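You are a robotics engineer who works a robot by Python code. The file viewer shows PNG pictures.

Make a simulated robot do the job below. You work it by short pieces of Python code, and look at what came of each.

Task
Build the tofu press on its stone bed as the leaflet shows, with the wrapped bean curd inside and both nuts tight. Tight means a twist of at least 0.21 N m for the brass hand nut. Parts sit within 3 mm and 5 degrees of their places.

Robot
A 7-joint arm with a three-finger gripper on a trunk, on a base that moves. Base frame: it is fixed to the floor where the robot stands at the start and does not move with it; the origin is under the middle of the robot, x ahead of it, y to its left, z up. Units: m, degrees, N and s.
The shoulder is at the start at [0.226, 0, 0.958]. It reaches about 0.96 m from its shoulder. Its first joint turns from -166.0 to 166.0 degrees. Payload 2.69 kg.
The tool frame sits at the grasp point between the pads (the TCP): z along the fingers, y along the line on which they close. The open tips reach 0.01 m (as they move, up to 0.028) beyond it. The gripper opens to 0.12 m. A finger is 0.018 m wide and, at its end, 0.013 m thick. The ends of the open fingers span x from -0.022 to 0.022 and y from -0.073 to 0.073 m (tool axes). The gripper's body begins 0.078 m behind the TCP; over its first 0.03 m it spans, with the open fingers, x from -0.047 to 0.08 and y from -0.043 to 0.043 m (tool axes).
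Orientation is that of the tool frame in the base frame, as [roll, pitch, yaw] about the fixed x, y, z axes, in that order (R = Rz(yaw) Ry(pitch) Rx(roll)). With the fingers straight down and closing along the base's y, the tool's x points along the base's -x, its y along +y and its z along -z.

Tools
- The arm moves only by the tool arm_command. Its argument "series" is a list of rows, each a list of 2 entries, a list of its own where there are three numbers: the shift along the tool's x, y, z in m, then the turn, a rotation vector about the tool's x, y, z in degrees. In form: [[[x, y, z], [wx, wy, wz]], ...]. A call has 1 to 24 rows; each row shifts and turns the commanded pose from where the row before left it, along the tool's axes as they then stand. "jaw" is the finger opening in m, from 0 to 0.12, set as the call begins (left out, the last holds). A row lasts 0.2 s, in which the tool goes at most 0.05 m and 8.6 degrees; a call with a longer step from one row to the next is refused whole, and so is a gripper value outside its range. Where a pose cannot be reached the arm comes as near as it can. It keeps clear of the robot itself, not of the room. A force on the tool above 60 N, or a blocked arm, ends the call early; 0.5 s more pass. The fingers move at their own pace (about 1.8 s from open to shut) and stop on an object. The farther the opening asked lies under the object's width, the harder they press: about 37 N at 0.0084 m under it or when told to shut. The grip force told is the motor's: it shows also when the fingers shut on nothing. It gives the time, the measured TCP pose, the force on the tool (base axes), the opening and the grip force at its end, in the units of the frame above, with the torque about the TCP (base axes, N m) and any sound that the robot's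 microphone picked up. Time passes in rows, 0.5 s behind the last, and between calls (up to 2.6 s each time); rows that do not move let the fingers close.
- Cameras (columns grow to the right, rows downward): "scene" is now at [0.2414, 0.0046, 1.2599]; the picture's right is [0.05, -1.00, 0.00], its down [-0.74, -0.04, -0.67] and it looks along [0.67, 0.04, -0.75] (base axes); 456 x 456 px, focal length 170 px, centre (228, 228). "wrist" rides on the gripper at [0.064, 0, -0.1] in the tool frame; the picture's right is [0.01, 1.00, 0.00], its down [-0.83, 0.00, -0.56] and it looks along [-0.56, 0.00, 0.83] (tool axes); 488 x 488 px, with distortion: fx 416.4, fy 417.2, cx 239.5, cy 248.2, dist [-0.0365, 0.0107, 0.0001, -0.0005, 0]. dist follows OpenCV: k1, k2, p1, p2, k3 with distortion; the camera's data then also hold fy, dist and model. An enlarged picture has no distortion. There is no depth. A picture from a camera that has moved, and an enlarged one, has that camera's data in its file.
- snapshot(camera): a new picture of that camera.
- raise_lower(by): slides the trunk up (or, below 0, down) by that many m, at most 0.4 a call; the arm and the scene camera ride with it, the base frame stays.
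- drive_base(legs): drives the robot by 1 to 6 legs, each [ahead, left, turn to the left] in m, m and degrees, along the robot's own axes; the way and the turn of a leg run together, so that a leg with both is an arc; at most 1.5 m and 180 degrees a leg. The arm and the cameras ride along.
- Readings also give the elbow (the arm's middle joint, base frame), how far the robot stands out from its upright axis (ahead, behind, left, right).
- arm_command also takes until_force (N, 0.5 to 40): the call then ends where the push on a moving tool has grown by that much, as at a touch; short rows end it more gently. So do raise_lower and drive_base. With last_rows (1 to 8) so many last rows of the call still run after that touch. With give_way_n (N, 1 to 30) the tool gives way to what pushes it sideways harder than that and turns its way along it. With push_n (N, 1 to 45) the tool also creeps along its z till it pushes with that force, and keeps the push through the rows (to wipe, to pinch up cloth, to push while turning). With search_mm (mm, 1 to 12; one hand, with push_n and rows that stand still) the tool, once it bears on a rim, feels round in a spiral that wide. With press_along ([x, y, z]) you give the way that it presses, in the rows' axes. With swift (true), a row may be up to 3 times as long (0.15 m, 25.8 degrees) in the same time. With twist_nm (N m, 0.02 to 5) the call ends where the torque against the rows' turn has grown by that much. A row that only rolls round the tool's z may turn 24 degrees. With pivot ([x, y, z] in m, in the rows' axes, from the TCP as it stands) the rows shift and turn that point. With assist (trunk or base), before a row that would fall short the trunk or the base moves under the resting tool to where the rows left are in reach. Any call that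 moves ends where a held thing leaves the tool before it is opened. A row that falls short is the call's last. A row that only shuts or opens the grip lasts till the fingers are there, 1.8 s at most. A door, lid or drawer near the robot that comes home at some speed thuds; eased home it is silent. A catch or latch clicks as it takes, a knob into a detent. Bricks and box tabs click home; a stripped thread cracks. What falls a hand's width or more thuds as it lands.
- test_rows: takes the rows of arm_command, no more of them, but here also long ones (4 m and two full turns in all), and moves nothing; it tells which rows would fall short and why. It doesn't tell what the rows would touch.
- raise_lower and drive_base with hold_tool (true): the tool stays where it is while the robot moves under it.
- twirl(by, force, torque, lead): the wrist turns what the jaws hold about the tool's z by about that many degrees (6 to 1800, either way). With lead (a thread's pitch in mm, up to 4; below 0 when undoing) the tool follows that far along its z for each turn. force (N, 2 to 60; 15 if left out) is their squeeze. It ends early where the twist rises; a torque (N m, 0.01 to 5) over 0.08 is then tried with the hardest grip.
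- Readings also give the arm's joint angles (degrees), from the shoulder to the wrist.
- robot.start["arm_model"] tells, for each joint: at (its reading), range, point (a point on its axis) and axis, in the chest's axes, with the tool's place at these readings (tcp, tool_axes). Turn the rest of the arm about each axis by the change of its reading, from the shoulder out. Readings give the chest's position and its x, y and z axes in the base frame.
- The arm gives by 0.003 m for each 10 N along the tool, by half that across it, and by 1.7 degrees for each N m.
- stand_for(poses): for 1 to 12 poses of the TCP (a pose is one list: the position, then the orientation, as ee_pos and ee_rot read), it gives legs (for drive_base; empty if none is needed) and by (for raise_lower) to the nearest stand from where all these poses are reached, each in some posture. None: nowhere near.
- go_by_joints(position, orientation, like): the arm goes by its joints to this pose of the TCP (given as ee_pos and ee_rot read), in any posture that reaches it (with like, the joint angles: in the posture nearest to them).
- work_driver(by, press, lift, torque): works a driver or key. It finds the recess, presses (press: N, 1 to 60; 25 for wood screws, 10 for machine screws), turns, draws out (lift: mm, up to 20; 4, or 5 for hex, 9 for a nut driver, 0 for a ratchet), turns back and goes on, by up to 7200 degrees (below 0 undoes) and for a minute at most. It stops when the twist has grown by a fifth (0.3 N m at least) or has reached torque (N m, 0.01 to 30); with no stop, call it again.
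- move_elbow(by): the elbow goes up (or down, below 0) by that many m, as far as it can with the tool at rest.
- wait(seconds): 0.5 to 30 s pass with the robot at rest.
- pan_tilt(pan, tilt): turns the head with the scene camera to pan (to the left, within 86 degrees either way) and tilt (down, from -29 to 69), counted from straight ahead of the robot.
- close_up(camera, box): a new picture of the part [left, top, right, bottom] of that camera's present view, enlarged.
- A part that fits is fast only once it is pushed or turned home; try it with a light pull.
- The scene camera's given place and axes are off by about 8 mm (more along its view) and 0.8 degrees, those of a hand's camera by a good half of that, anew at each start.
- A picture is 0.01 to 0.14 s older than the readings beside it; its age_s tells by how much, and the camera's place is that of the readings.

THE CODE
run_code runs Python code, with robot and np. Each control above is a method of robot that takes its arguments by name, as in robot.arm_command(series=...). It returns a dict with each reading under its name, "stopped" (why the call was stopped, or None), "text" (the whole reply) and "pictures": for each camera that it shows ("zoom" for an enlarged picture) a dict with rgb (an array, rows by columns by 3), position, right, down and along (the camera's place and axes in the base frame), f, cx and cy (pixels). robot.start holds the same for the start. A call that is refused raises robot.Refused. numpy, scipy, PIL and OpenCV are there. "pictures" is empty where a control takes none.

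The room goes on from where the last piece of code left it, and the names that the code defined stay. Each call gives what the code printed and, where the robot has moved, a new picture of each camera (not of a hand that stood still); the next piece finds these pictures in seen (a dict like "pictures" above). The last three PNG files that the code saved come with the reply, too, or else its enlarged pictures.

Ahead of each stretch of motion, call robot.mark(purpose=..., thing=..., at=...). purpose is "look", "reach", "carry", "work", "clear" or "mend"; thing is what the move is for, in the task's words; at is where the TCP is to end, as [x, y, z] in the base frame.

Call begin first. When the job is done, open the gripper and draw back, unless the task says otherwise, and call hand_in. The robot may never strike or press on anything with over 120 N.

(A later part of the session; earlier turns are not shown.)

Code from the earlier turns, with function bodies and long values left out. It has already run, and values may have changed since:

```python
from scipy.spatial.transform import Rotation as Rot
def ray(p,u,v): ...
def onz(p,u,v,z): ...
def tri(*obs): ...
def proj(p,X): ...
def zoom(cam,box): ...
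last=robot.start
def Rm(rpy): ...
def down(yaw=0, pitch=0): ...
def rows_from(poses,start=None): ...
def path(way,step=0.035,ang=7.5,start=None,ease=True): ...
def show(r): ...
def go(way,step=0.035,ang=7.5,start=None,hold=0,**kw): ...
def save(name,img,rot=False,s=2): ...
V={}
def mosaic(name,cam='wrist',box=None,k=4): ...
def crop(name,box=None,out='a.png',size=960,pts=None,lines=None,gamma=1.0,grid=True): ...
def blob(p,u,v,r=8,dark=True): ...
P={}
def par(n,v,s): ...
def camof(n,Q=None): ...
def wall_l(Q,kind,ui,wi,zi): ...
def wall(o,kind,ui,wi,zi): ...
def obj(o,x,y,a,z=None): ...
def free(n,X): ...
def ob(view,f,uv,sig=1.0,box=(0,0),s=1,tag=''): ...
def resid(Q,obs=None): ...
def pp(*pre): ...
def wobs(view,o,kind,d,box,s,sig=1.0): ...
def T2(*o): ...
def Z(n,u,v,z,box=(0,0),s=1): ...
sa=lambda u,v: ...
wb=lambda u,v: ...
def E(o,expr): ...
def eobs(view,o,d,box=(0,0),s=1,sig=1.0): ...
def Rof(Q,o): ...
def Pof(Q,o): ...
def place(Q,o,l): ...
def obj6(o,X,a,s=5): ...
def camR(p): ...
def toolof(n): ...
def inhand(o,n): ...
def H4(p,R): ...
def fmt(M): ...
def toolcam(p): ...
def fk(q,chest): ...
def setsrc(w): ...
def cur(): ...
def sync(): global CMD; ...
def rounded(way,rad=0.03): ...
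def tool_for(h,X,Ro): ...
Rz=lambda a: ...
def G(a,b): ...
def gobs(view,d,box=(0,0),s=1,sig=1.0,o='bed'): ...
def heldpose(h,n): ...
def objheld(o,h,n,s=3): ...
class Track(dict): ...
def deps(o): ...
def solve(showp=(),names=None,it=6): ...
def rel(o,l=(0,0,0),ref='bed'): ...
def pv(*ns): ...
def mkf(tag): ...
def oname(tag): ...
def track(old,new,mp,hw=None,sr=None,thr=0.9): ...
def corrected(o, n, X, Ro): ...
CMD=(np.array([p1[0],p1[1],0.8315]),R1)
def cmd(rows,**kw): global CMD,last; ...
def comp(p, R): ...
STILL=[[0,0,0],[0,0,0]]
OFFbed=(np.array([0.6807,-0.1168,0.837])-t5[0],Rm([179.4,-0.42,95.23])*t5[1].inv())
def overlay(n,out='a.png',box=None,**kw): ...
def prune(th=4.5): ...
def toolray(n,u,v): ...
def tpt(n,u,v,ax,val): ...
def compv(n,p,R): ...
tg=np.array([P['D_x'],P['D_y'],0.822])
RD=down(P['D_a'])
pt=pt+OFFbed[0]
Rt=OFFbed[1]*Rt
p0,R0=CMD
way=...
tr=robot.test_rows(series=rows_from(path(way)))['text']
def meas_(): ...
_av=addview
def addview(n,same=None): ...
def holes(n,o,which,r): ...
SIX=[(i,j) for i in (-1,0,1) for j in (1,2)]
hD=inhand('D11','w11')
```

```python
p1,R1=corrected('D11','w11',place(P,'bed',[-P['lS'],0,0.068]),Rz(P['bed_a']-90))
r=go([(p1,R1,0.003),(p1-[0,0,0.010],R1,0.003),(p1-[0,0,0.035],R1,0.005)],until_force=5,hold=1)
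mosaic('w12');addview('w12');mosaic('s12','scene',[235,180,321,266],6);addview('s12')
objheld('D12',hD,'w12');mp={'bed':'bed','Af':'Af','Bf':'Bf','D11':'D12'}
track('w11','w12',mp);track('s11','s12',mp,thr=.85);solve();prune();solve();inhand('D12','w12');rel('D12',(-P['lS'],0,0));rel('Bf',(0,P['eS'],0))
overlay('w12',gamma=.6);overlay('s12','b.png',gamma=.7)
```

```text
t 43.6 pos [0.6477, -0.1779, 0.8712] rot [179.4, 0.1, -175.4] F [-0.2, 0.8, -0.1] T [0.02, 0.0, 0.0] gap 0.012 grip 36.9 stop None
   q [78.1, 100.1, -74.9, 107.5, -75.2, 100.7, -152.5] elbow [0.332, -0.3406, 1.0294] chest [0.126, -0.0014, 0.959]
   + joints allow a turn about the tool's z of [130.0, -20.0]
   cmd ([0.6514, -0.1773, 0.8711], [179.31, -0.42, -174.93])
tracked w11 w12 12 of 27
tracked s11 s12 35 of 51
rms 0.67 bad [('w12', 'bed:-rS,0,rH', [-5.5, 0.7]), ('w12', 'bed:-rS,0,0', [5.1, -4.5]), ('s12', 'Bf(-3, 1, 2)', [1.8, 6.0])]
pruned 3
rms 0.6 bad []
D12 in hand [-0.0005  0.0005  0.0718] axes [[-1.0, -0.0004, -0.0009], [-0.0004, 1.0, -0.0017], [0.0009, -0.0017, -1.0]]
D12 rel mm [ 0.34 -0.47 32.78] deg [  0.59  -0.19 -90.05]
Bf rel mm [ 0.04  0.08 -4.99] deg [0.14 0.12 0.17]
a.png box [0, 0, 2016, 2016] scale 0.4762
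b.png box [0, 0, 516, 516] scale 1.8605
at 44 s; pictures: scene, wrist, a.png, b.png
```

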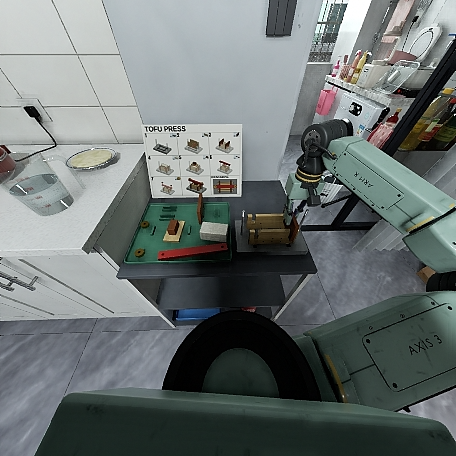

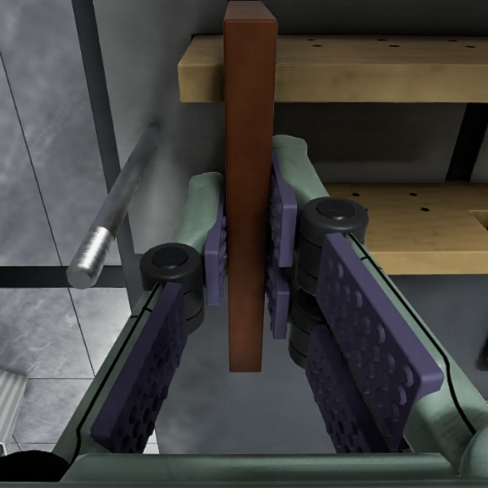

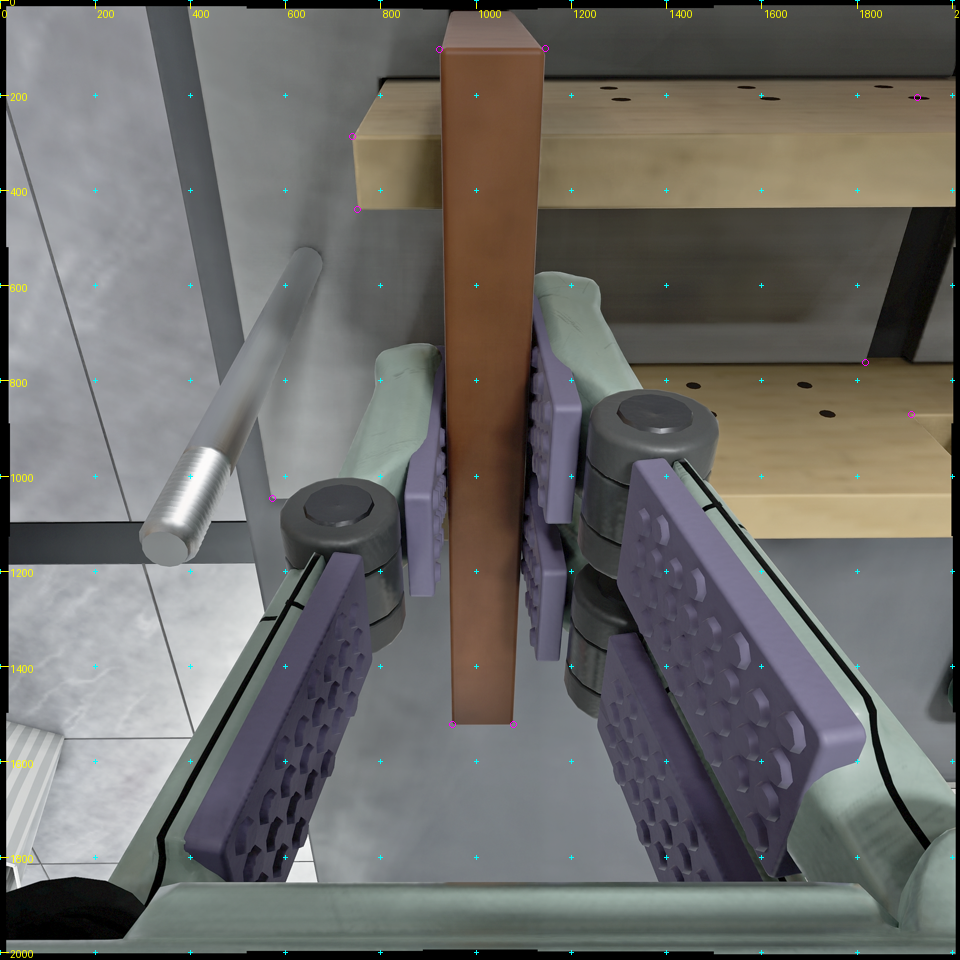

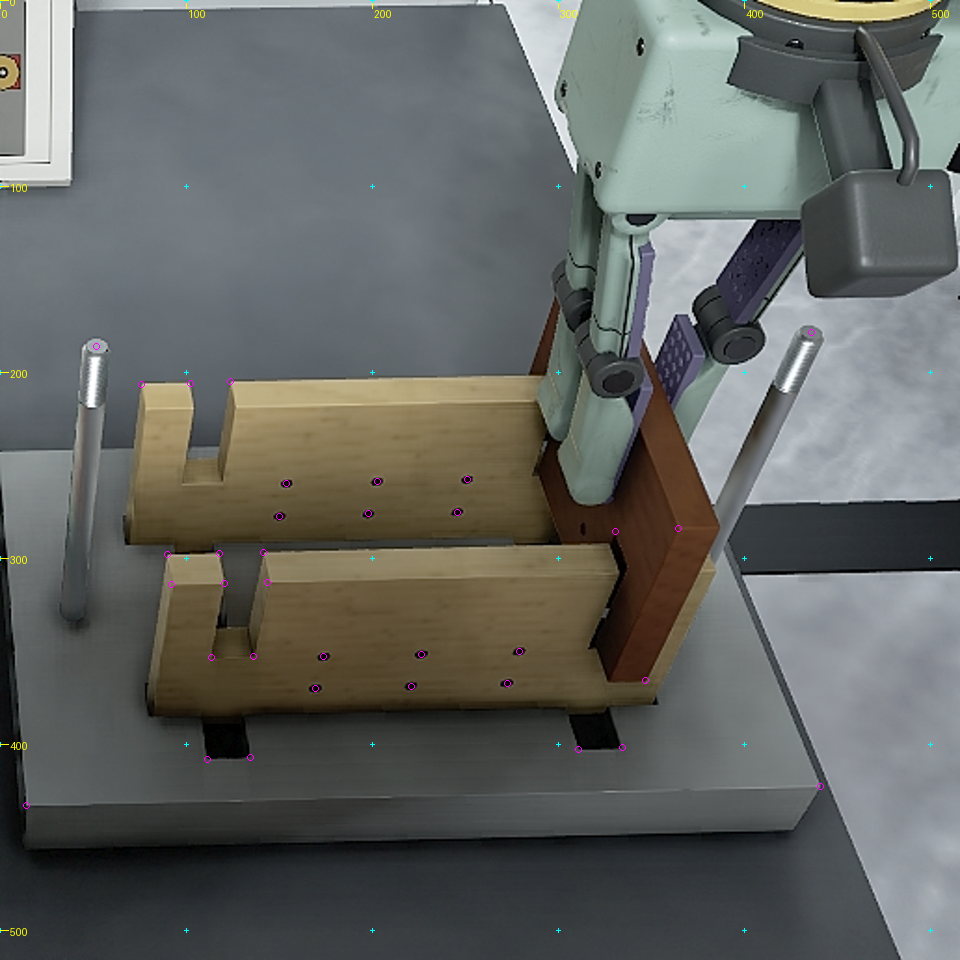

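```python
Rb=Rof(P,'bed')
p1=CMD[0]+Rb@[0.0001,0.0003,-0.002]
r=go([(p1,None,0.002),(p1-[0,0,0.006],None,0.003),(p1-[0,0,0.027],None,0.005),(p1-[0,0,0.0368],None,0.002)],until_force=7,hold=1)
mosaic('s13','scene',[235,180,321,266],6);addview('s13');crop('s13',gamma=.7,size=1290)
```

```text
t 46.8 pos [0.6479, -0.1776, 0.8359] rot [179.4, 0.1, -175.4] F [0.4, -0.2, 3.8] T [-0.01, 0.0, -0.01] gap 0.012 grip 36.8 stop None
   q [78.6, 97.4, -78.3, 109.6, -78.6, 98.1, -152.0] elbow [0.3298, -0.343, 1.0131] chest [0.1259, -0.0014, 0.9591]
   + joints allow a turn about the tool's z of [180.0, -20.0]
   cmd ([0.6511, -0.1773, 0.8323], [179.31, -0.42, -174.93])
a.png box [0, 0, 516, 516] scale 2.5
at 47 s; pictures: scene, wrist, a.png
```

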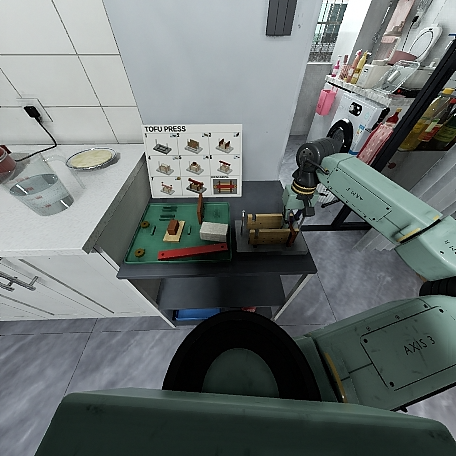

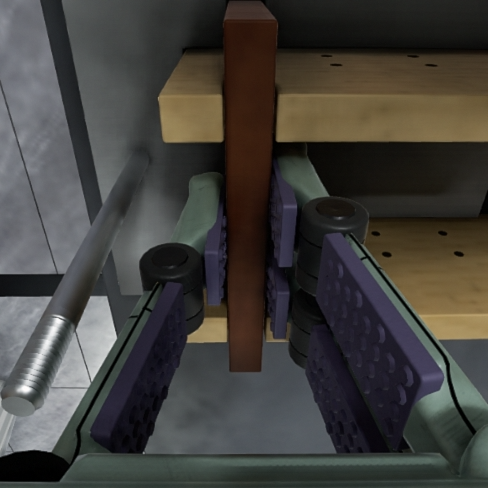

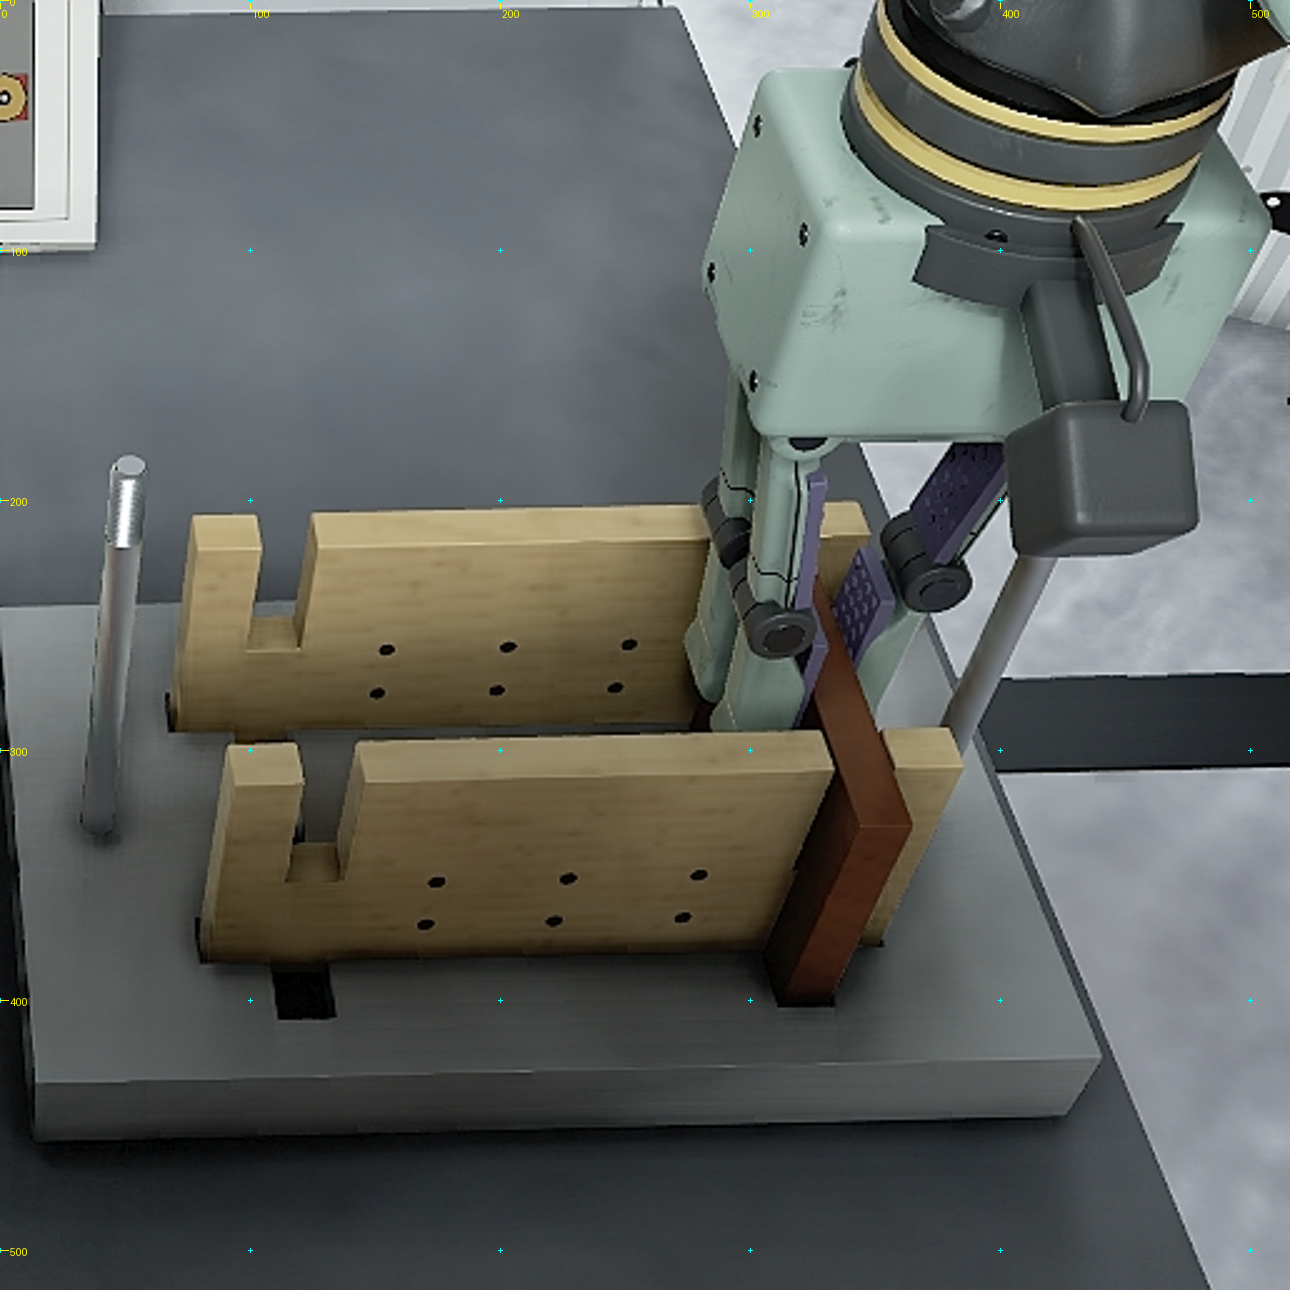

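```python
t12=toolof('w12');OFFb0=(np.array([0.6514,-0.1773,0.8711])-t12[0],Rm([179.31,-0.42,-174.93])*t12[1].inv());print(OFFb0[0])
t10=toolof('w10');OFFt0=(np.array([0.7602,0.0869,0.8203])-t10[0],Rm([179.46,-0.3,-174.97])*t10[1].inv());print(OFFt0[0])
robot.mark(purpose='clear',thing='first end wall',at=CMD[0].tolist())
r=cmd([STILL]*2,jaw=0.026)
p0,R0=CMD;tg=np.array([P['C_x'],P['C_y'],0.822]);RD=OFFt0[1]*down(P['C_a'])
robot.mark(purpose='reach',thing='second end wall',at=tg.tolist());tc=tg+OFFt0[0]
r=go(rounded([([p0[0],p0[1],0.945],R0,0.03),([0.715,0.02,0.945],RD,0.045),([tc[0],tc[1],0.905],RD,0.035),(tc,RD,0.016)],[0.03,0.05,0.025]));print(tg)
mosaic('s14','scene',[235,180,321,266],6);addview('s14');crop('s14',gamma=.7,size=1290)
```

```text
[ 0.00389542  0.00095926 -0.00225922]
[ 0.00241694  0.00165204 -0.00186771]
t 47.8 pos [0.649, -0.1785, 0.8342] rot [179.5, 0.1, -175.4] F [-0.3, 0.1, 0.2] T [-0.02, 0.04, 0.0] gap 0.0268 grip 0.0 stop None
   q [78.6, 97.2, -78.5, 109.8, -78.8, 98.0, -151.9] elbow [0.3307, -0.3408, 1.0083] chest [0.126, -0.0014, 0.959]
   + mean force [-0.17, -0.08, 0.59]
   + joints allow a turn about the tool's z of [180.0, -20.0]
   cmd ([0.6511, -0.1773, 0.8323], [179.31, -0.42, -174.93])
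t 52.0 pos [0.7544, 0.1504, 0.8211] rot [179.5, 0.0, -175.4] F [1.0, 0.1, 0.9] T [-0.01, -0.01, -0.02] gap 0.0268 grip 0.1 stop None
   q [30.3, 103.5, -89.3, 90.3, -76.3, 90.3, -124.5] elbow [0.5473, -0.1467, 1.0408] chest [0.1274, 0.0011, 0.9587]
   + joints allow a turn about the tool's z of [300.0, -40.0]
   cmd ([0.7556, 0.1519, 0.8201], [179.39, -0.29, -174.87])
[0.75313335 0.15026218 0.822     ]
a.png box [0, 0, 516, 516] scale 2.5
at 52 s; pictures: scene, wrist, a.png
```

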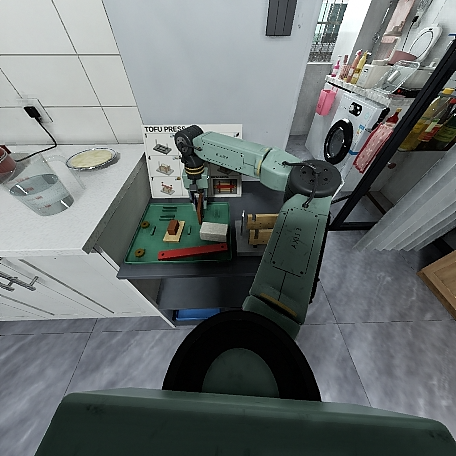

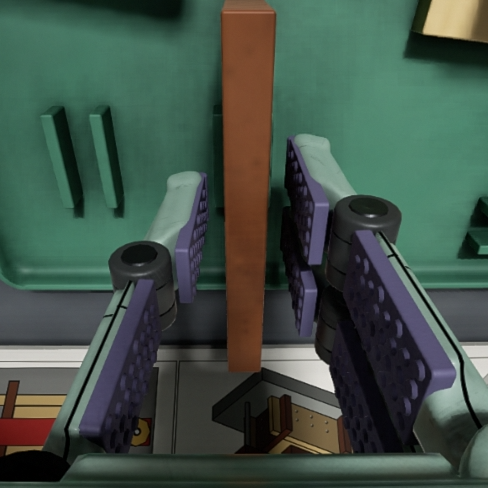

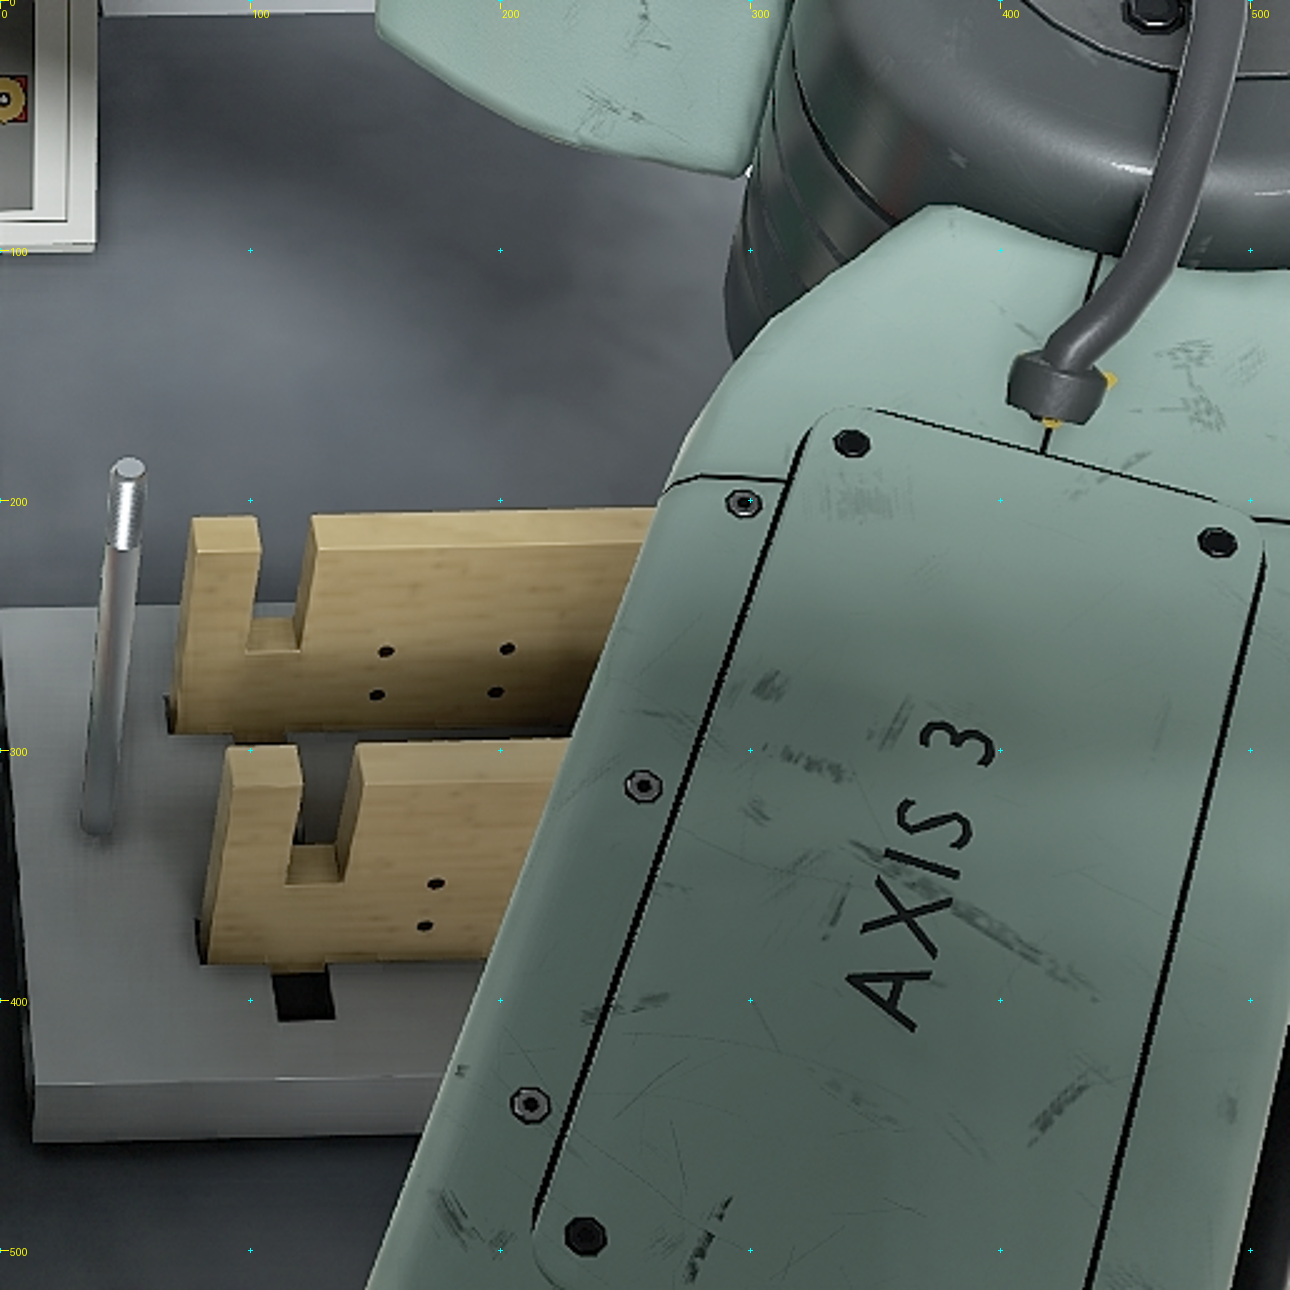

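```python
r=cmd([STILL]*2,jaw=0.0)
assert 0.010<r['finger_gap']<0.014
hC=(hD[0]+[0.0015,0,-0.0007],hD[1])
pt,Rt=tool_for(hC,place(P,'bed',[P['lS'],0,0.064+0.007]),Rz(P['bed_a']-90))
robot.mark(purpose='carry',thing='second end wall',at=(pt-[0,0,0.076]).tolist())
pt=pt+OFFb0[0];Rt=OFFb0[1]*Rt;p0,R0=CMD
way=rounded([([p0[0],p0[1],0.93],R0,0.025),([0.70,0.055,0.988],Rt,0.04),([pt[0],pt[1],0.988],Rt,0.035),(pt,Rt,0.02)],[0.03,0.03,0.028])
tr=robot.test_rows(series=rows_from(path(way)))['text'];print(tr);assert 'every row' in tr
r=go(way,hold=1)
mosaic('w15');addview('w15');mosaic('s15','scene',[225,180,311,266],6);addview('s15')
crop('w15',gamma=.6,size=1344);crop('s15',out='b.png',gamma=.7,size=1290)
```

```text
t 53.1 pos [0.7544, 0.1509, 0.8214] rot [179.5, 0.0, -175.4] F [-0.1, -0.1, 1.4] T [0.01, 0.0, 0.01] gap 0.012 grip 36.7 stop None
   q [30.3, 103.5, -89.2, 90.3, -76.3, 90.3, -124.5] elbow [0.546, -0.1446, 1.0445] chest [0.1273, 0.0011, 0.9587]
   + mean force [0.12, -0.14, 0.6]
   + joints allow a turn about the tool's z of [300.0, -40.0]
   cmd ([0.7556, 0.1519, 0.8201], [179.39, -0.29, -174.87])
every row is in reach
t 56.7 pos [0.6401, -0.0624, 0.9095] rot [179.9, 0.1, -175.4] F [1.4, 0.0, -0.2] T [-0.01, 0.01, -0.02] gap 0.012 grip 37.0 stop None
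   q [67.8, 104.9, -70.9, 112.6, -68.5, 101.1, -135.2] elbow [0.3855, -0.3069, 1.0601] chest [0.1259, -0.0002, 0.9585]
   + joints allow a turn about the tool's z of [90.0, -40.0]
   cmd ([0.6432, -0.0611, 0.9085], [179.49, -0.51, -174.89])
a.png box [0, 0, 2016, 2016] scale 0.6667
b.png box [0, 0, 516, 516] scale 2.5
at 57 s; pictures: scene, wrist, a.png, b.png
```

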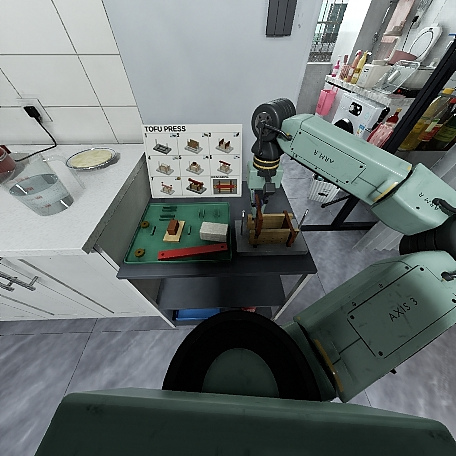

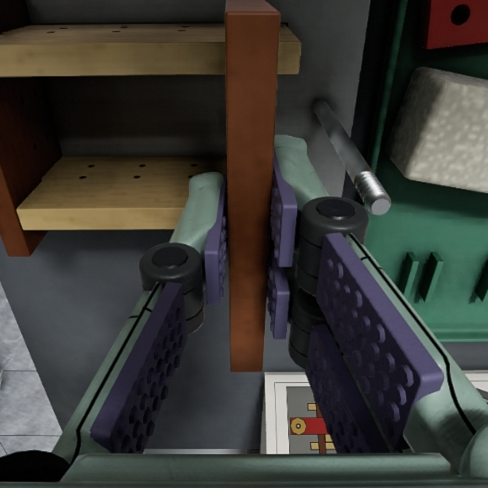

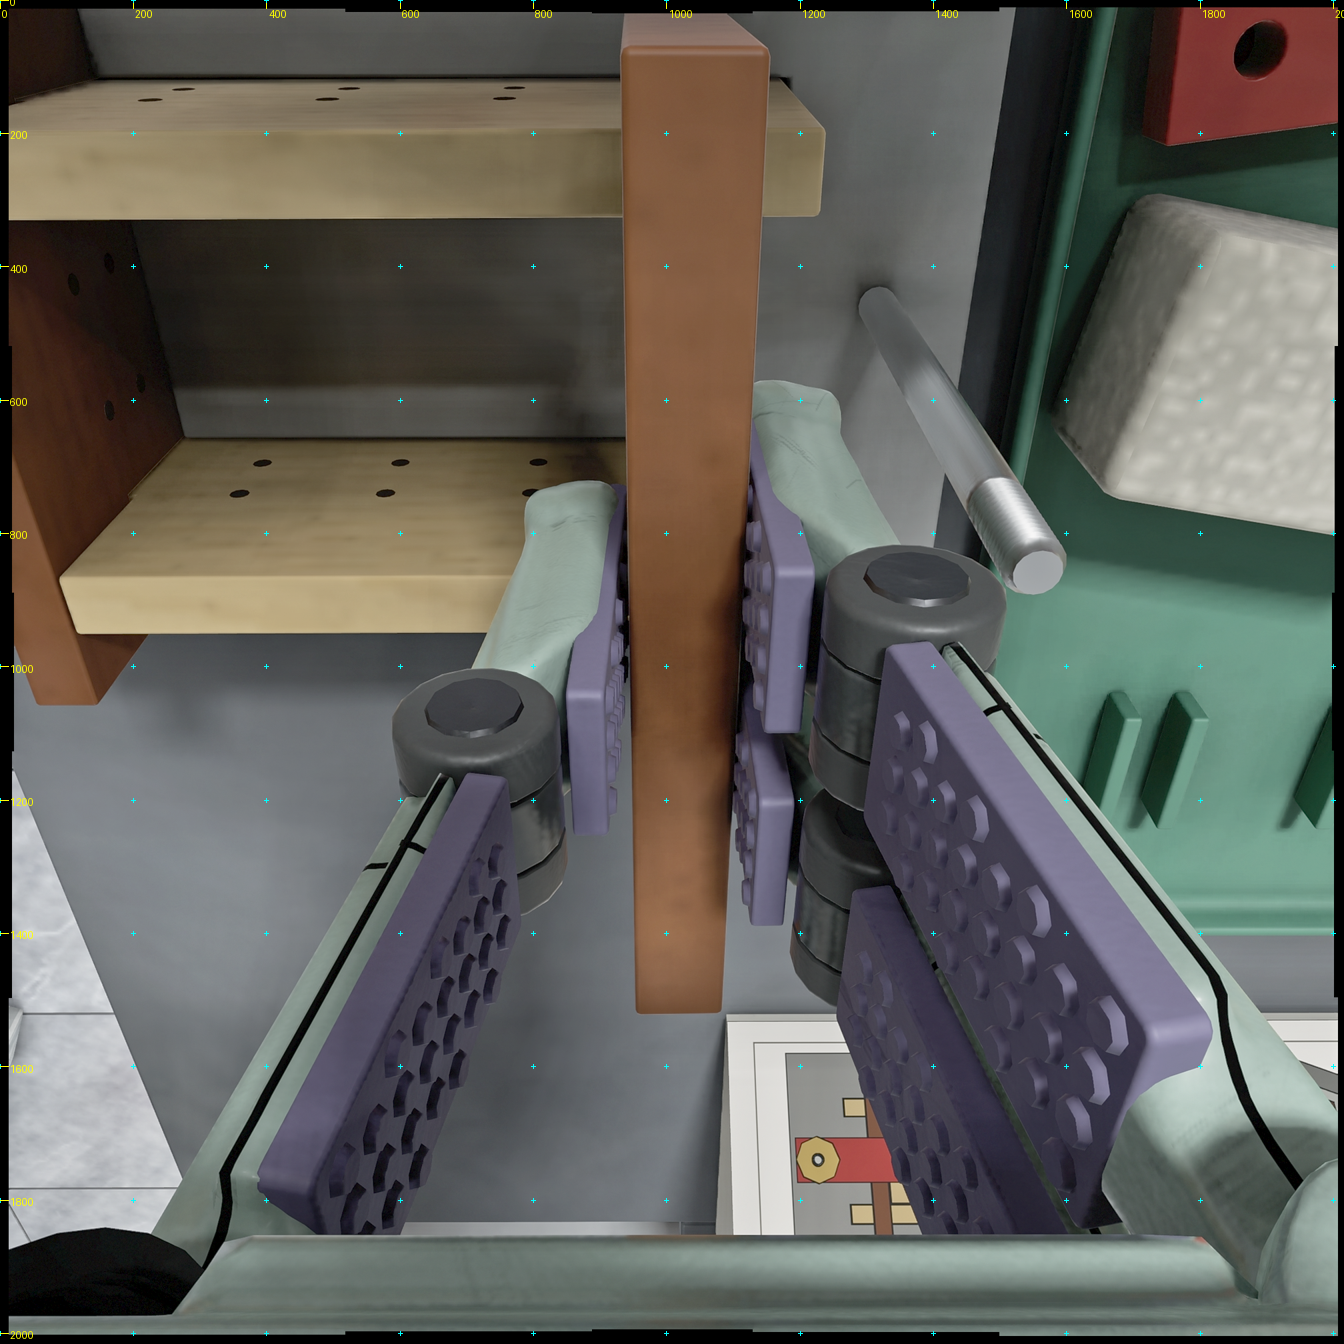

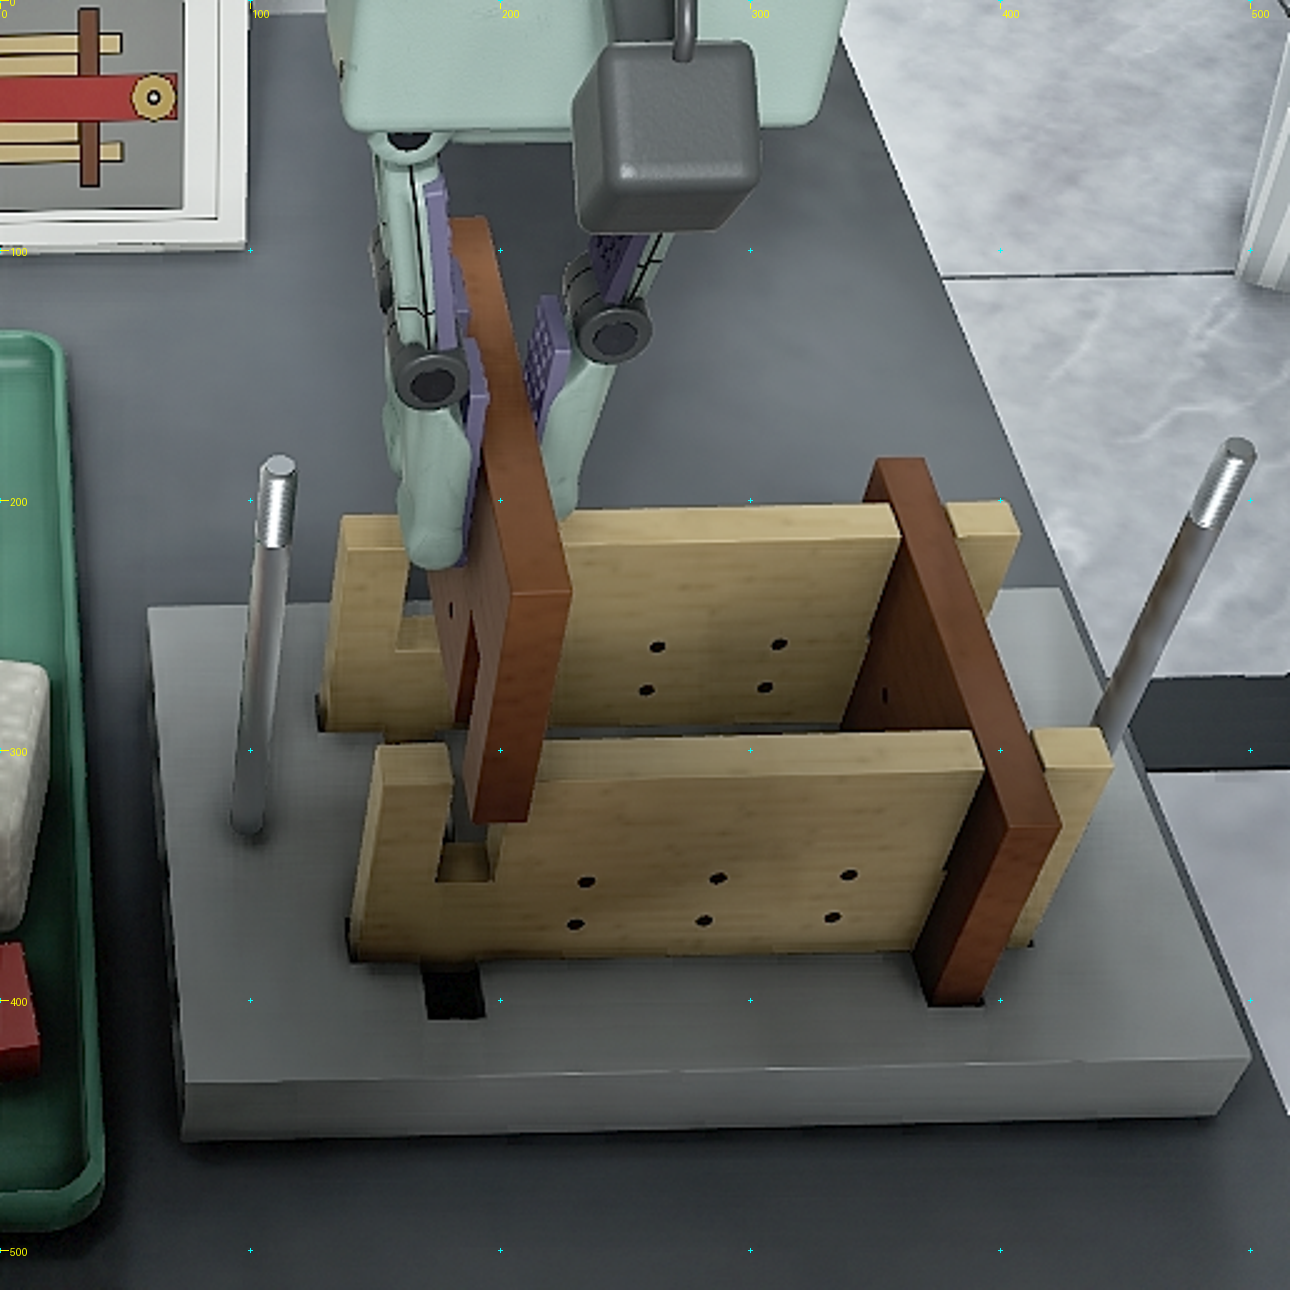

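```python
objheld('C15',hC,'w15');obj6('Bg',Pof(P,'Bf'),P['bed_a'],0.15);obj6('Df',place(P,'bed',[-P['lS'],0,-0.005]),P['bed_a']-90,0.5)
wobs('w15','C15','e',{(-3,-1,2):(620,46),(-3,1,2):(771,45),(3,-1,2):(636,1014),(3,1,2):(722,1013)},(0,0),2/3,1.5)
eobs('w15','C15',[('(-eL/2,T/2,0),(-eL/2,T/2,H)',(729,15)),('(-eL/2,-T/2,0),(-eL/2,-T/2,H)',(625,15))],s=2/3,sig=1.5)
wobs('w15','Bg','l',{(3,1,2):(826,126),(3,-1,2):(820,216)},(0,0),2/3,1.5)
eobs('w15','Bg',[('(0,-T/2,H),(.05,-T/2,H)',(15,221)),('-hu,T/2,h1',(183,89)),('0,T/2,h1',(349,88.5)),('hu,T/2,h1',(514,88)),('-hu,T/2,h2',(150.5,100)),('0,T/2,h2',(327.5,99)),('hu,T/2,h2',(504.5,98.5))],s=2/3,sig=1.5)
wobs('w15','Af','l',{(-1,1,2):(59,577),(-1,-1,2):(79,634)},(0,0),2/3,1.5)
wobs('w15','Df','e',{(3,1,2):(97,705),(3,-1,2):(36,705)},(0,0),2/3,1.5)
eobs('w15','Af',[('-hu,T/2,h1',(262.5,463)),('0,T/2,h1',(400.5,462.5)),('hu,T/2,h1',(538.5,462)),('-hu,T/2,h2',(239.5,493.5)),('0,T/2,h2',(385.5,493))],s=2/3,sig=1.5)
eobs('w15','bed',{'rS,0,rH':(1037,572),'rS,0,0':(878,304)},s=2/3,sig=1.5)
eobs('w15','bed',[('(bL/2,0,0),(bL/2,.05,0)',(1014,10)),('(bL/2,0,0),(bL/2,.05,0)',(936,540))],s=2/3,sig=1.5)
wobs('s15','C15','e',{(-3,1,2):(511,594),(-3,-1,2):(573,593),(-3,1,0):(474,822),(-3,-1,0):(528,821),(3,-1,2):(486,216),(-1,1,0):(454,722),(-1,1,1):(471,613)},(0,0),2.5,.6)
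wobs('s15','Df','e',{(-3,1,2):(1007,827),(-3,-1,2):(1062,825),(3,1,2):(877,458),(3,-1,2):(924,457)},(0,0),2.5,.6)
wobs('s15','Bg','l',{(3,-1,2):(377,744),(2,-1,2):(447,743),(3,1,2):(382,785),(2,1,2):(454,784),(2,1,1):(436,882),(-1,-1,2):(969,730),(-1,1,2):(984,769),(-3,-1,2):(1098,728),(-3,1,2):(1114,766)},(0,0),2.5,.6)
track('s11','s15',{'bed':'bed','Af':'Af'});solve();holes('s15','Bg',SIX,6);solve();prune();solve()
hC=inhand('C15','w15');rel('C15',(P['lS'],0,0.064));rel('Bg',(0,P['eS'],0));rel('Af',(0,-P['eS'],0));rel('Df',(-P['lS'],0,0));pv('w15')
```

```text
tracked s11 s15 12 of 21
rms 0.59 bad []
rms 0.59 bad []
pruned 0
rms 0.59 bad []
C15 in hand [ 0.0009 -0.0006  0.0708] axes [[-1.0, -0.0004, -0.0044], [-0.0005, 0.9998, 0.0195], [0.0044, 0.0195, -0.9998]]
C15 rel mm [-0.79 -0.29  5.71] deg [ -1.05  -0.19 -90.18]
Bg rel mm [-0.23 -0.02 -4.87] deg [0.09 0.02 0.21]
Af rel mm [-0.34 -0.08 -4.96] deg [-0.04  0.08  0.03]
Df rel mm [-0.18 -0.42 -4.87] deg [ 1.000e-02 -9.000e-02 -9.031e+01]
w15 [0.38, -0.03, 0.43] [0.07, -0.05, 0.06] ([0.6395, -0.0622, 0.9093], [179.93, -0.06, -175.48])
at 57 s; pictures: none, as the robot has not moved
```

```python
p1,R1=corrected('C15','w15',place(P,'bed',[P['lS']-0.0002,0.0001,0.067]),Rz(P['bed_a']-90))
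r=go([(p1,R1,0.002),(p1-[0,0,0.008],R1,0.003),(p1-[0,0,0.034],R1,0.005),(p1-[0,0,0.042],R1,0.003),(p1-[0,0,0.064],R1,0.005),(p1-[0,0,0.0728],R1,0.002)],until_force=7,hold=1)
mosaic('s16','scene',[190,190,310,270],6);addview('s16');crop('s16',gamma=.7,size=1440)
```

```text
t 60.0 pos [0.6391, -0.0618, 0.8688] rot [179.1, -0.3, -175.0] F [0.2, 0.1, -1.6] T [0.02, 0.02, -0.02] gap 0.012 grip 37.4 stop stopped in row 14: the force on the tool changed by as much as was asked; the commanded pose now lies on the row's line, as far along as the tool got
   q [68.6, 102.0, -75.0, 115.1, -71.7, 97.7, -135.6] elbow [0.3843, -0.3131, 1.0421] chest [0.1259, -0.0002, 0.9589]
   + joints allow a turn about the tool's z of [120.0, -40.0]
   + stopped in row 14 the force on the tool changed by as much as was asked; the commanded pose now lies on the row's line, as far along as the tool got
   cmd ([0.6431, -0.0618, 0.8677], [178.43, -0.7, -174.7])
a.png box [0, 0, 720, 480] scale 2.0
at 60 s; pictures: scene, wrist, a.png
```

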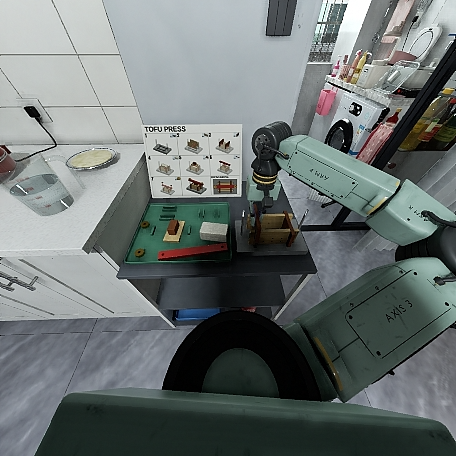

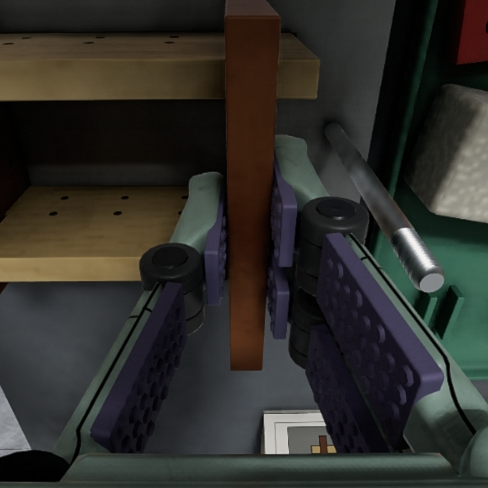

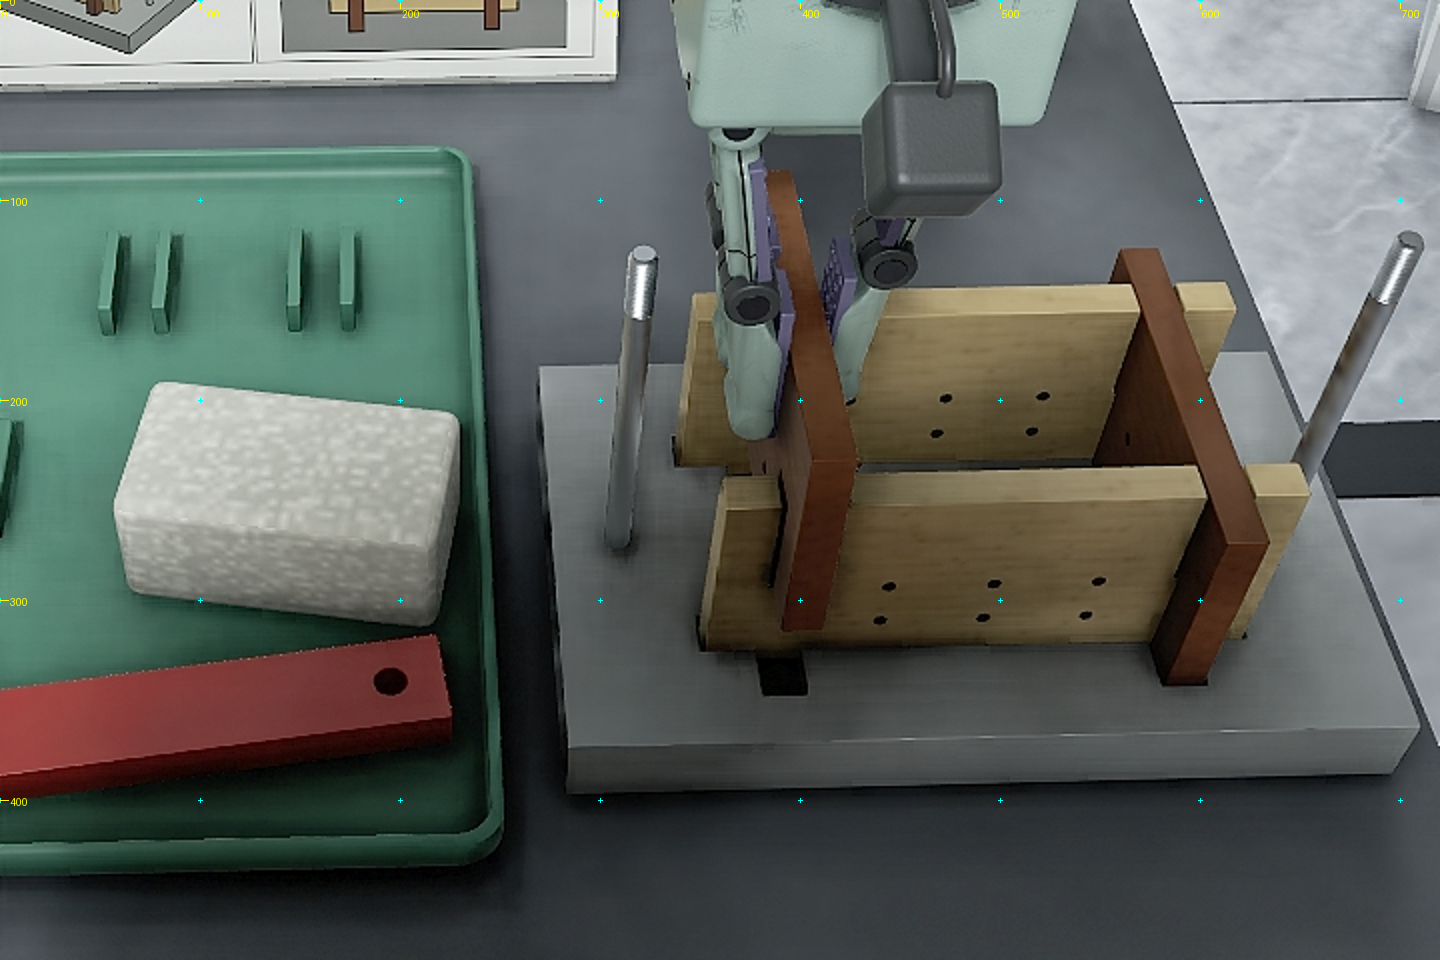

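```python
mosaic('w16');addview('w16');crop('w16',gamma=.6,size=1344);crop('s16',[340,70,460,360],'b.png',gamma=.6,size=1160)
```

```text
a.png box [0, 0, 2016, 2016] scale 0.6667
b.png box [340, 70, 460, 360] scale 4.0
at 60 s; pictures: a.png, b.png
```

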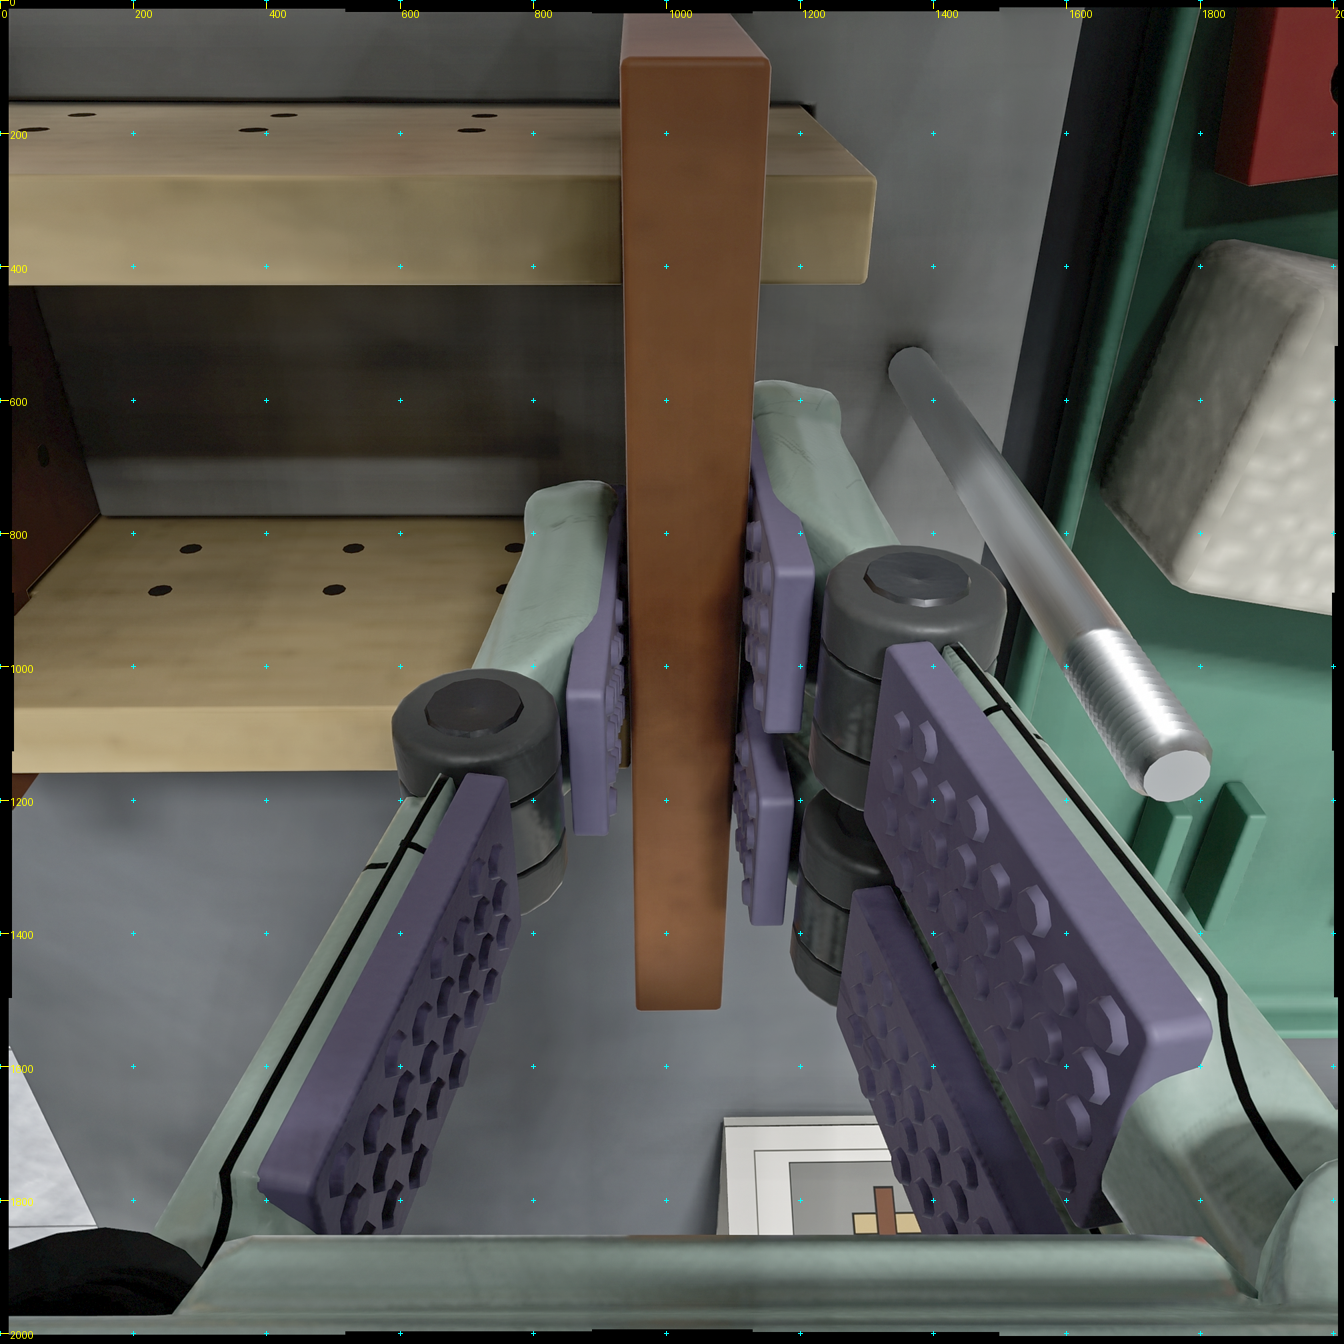

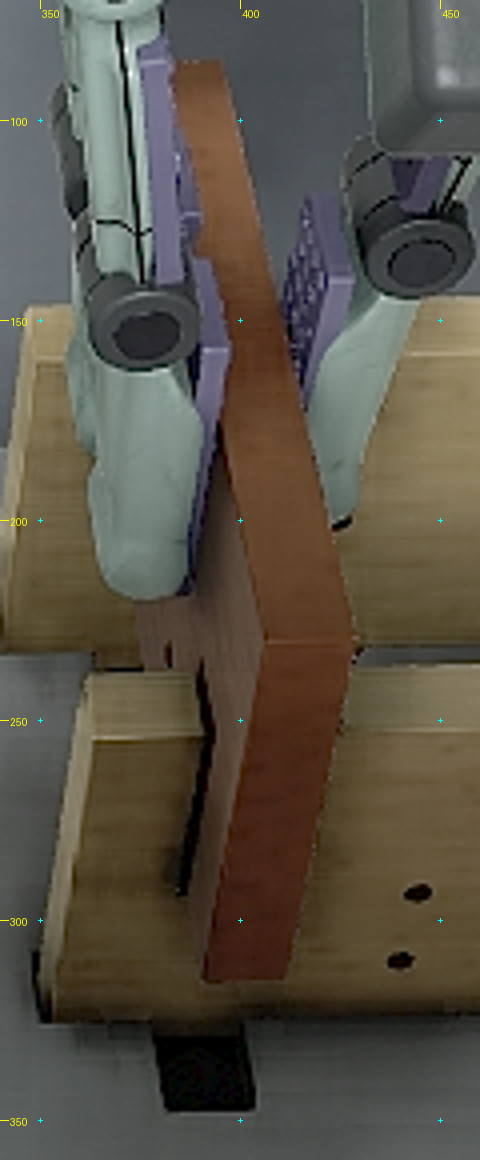

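```python
objheld('C16',hC,'w16')
wobs('w16','C16','e',{(-3,-1,2):(620,58),(-3,1,2):(772,57),(3,-1,2):(636,1011),(3,1,2):(722,1009)},(0,0),2/3,1.5)
eobs('w16','C16',[('(-eL/2,T/2,0),(-eL/2,T/2,H)',(734,15)),('(-eL/2,-T/2,0),(-eL/2,-T/2,H)',(624,15))],s=2/3,sig=1.5)
wobs('w16','Bg','l',{(3,1,2):(878,176),(3,-1,2):(866,284)},(0,0),2/3,1.5)
eobs('w16','Bg',[('(0,-T/2,H),(.05,-T/2,H)',(15,285)),('-hu,T/2,h1',(82,115)),('0,T/2,h1',(284,115.5)),('hu,T/2,h1',(485,116)),('0,T/2,h2',(254,130)),('hu,T/2,h2',(472,130.5))],s=2/3,sig=1.5)
eobs('w16','Af',[('-hu,T/2,h1',(191,549)),('0,T/2,h1',(353.5,548)),('-hu,T/2,h2',(160,590.5)),('0,T/2,h2',(334,590)),('(0,-T/2,H),(.05,-T/2,H)',(50,773)),('(0,-T/2,H),(.05,-T/2,H)',(395,771))],s=2/3,sig=1.5)
eobs('w16','bed',{'rS,0,rH':(1177,776),'rS,0,0':(910,367)},s=2/3,sig=1.5)
eobs('w16','bed',[('(bL/2,0,0),(bL/2,.05,0)',(1081,10)),('(bL/2,0,0),(bL/2,.05,0)',(1002,450))],s=2/3,sig=1.5)
wobs('s16','C16','e',{(-3,1,2):(264,642),(-3,-1,2):(357,640),(-3,1,0):(203,983),(-3,-1,0):(285,981),(3,-1,2):(222,60)},(340,70),4,.6)
track('s15','s16',{'bed':'bed','Af':'Af','Bg':'Bg','Df':'Df'});solve();prune();solve()
hC2=inhand('C16','w16');rel('C16',(P['lS'],0,0));rel('Bg',(0,P['eS'],0));rel('Af',(0,-P['eS'],0));pv('w16');pp('W','eS','lD','eD')
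```

```text
tracked s15 s16 24 of 31
rms 0.59 bad []
pruned 0
rms 0.59 bad []
C16 in hand [ 0.0019 -0.0006  0.0705] axes [[-0.9998, -0.0004, 0.0206], [-0.0, 0.9998, 0.018], [-0.0206, 0.018, -0.9996]]
C16 rel mm [-0.49  0.51 28.93] deg [-4.000e-02  1.580e+00 -8.968e+01]
Bg rel mm [-0.23 -0.   -4.99] deg [0.07 0.02 0.18]
Af rel mm [-0.33 -0.04 -4.99] deg [0.   0.07 0.02]
w16 [-0.23, 0.43, 0.51] [0.04, 0.01, 0.05] ([0.6401, -0.063, 0.8684], [179.0, -0.4, -175.0])
W=0.0132(0.0000)
eS=0.0361(0.0001)
lD=0.0341(0.0001)
eD=0.0351(0.0001)
at 60 s; pictures: none, as the robot has not moved
```

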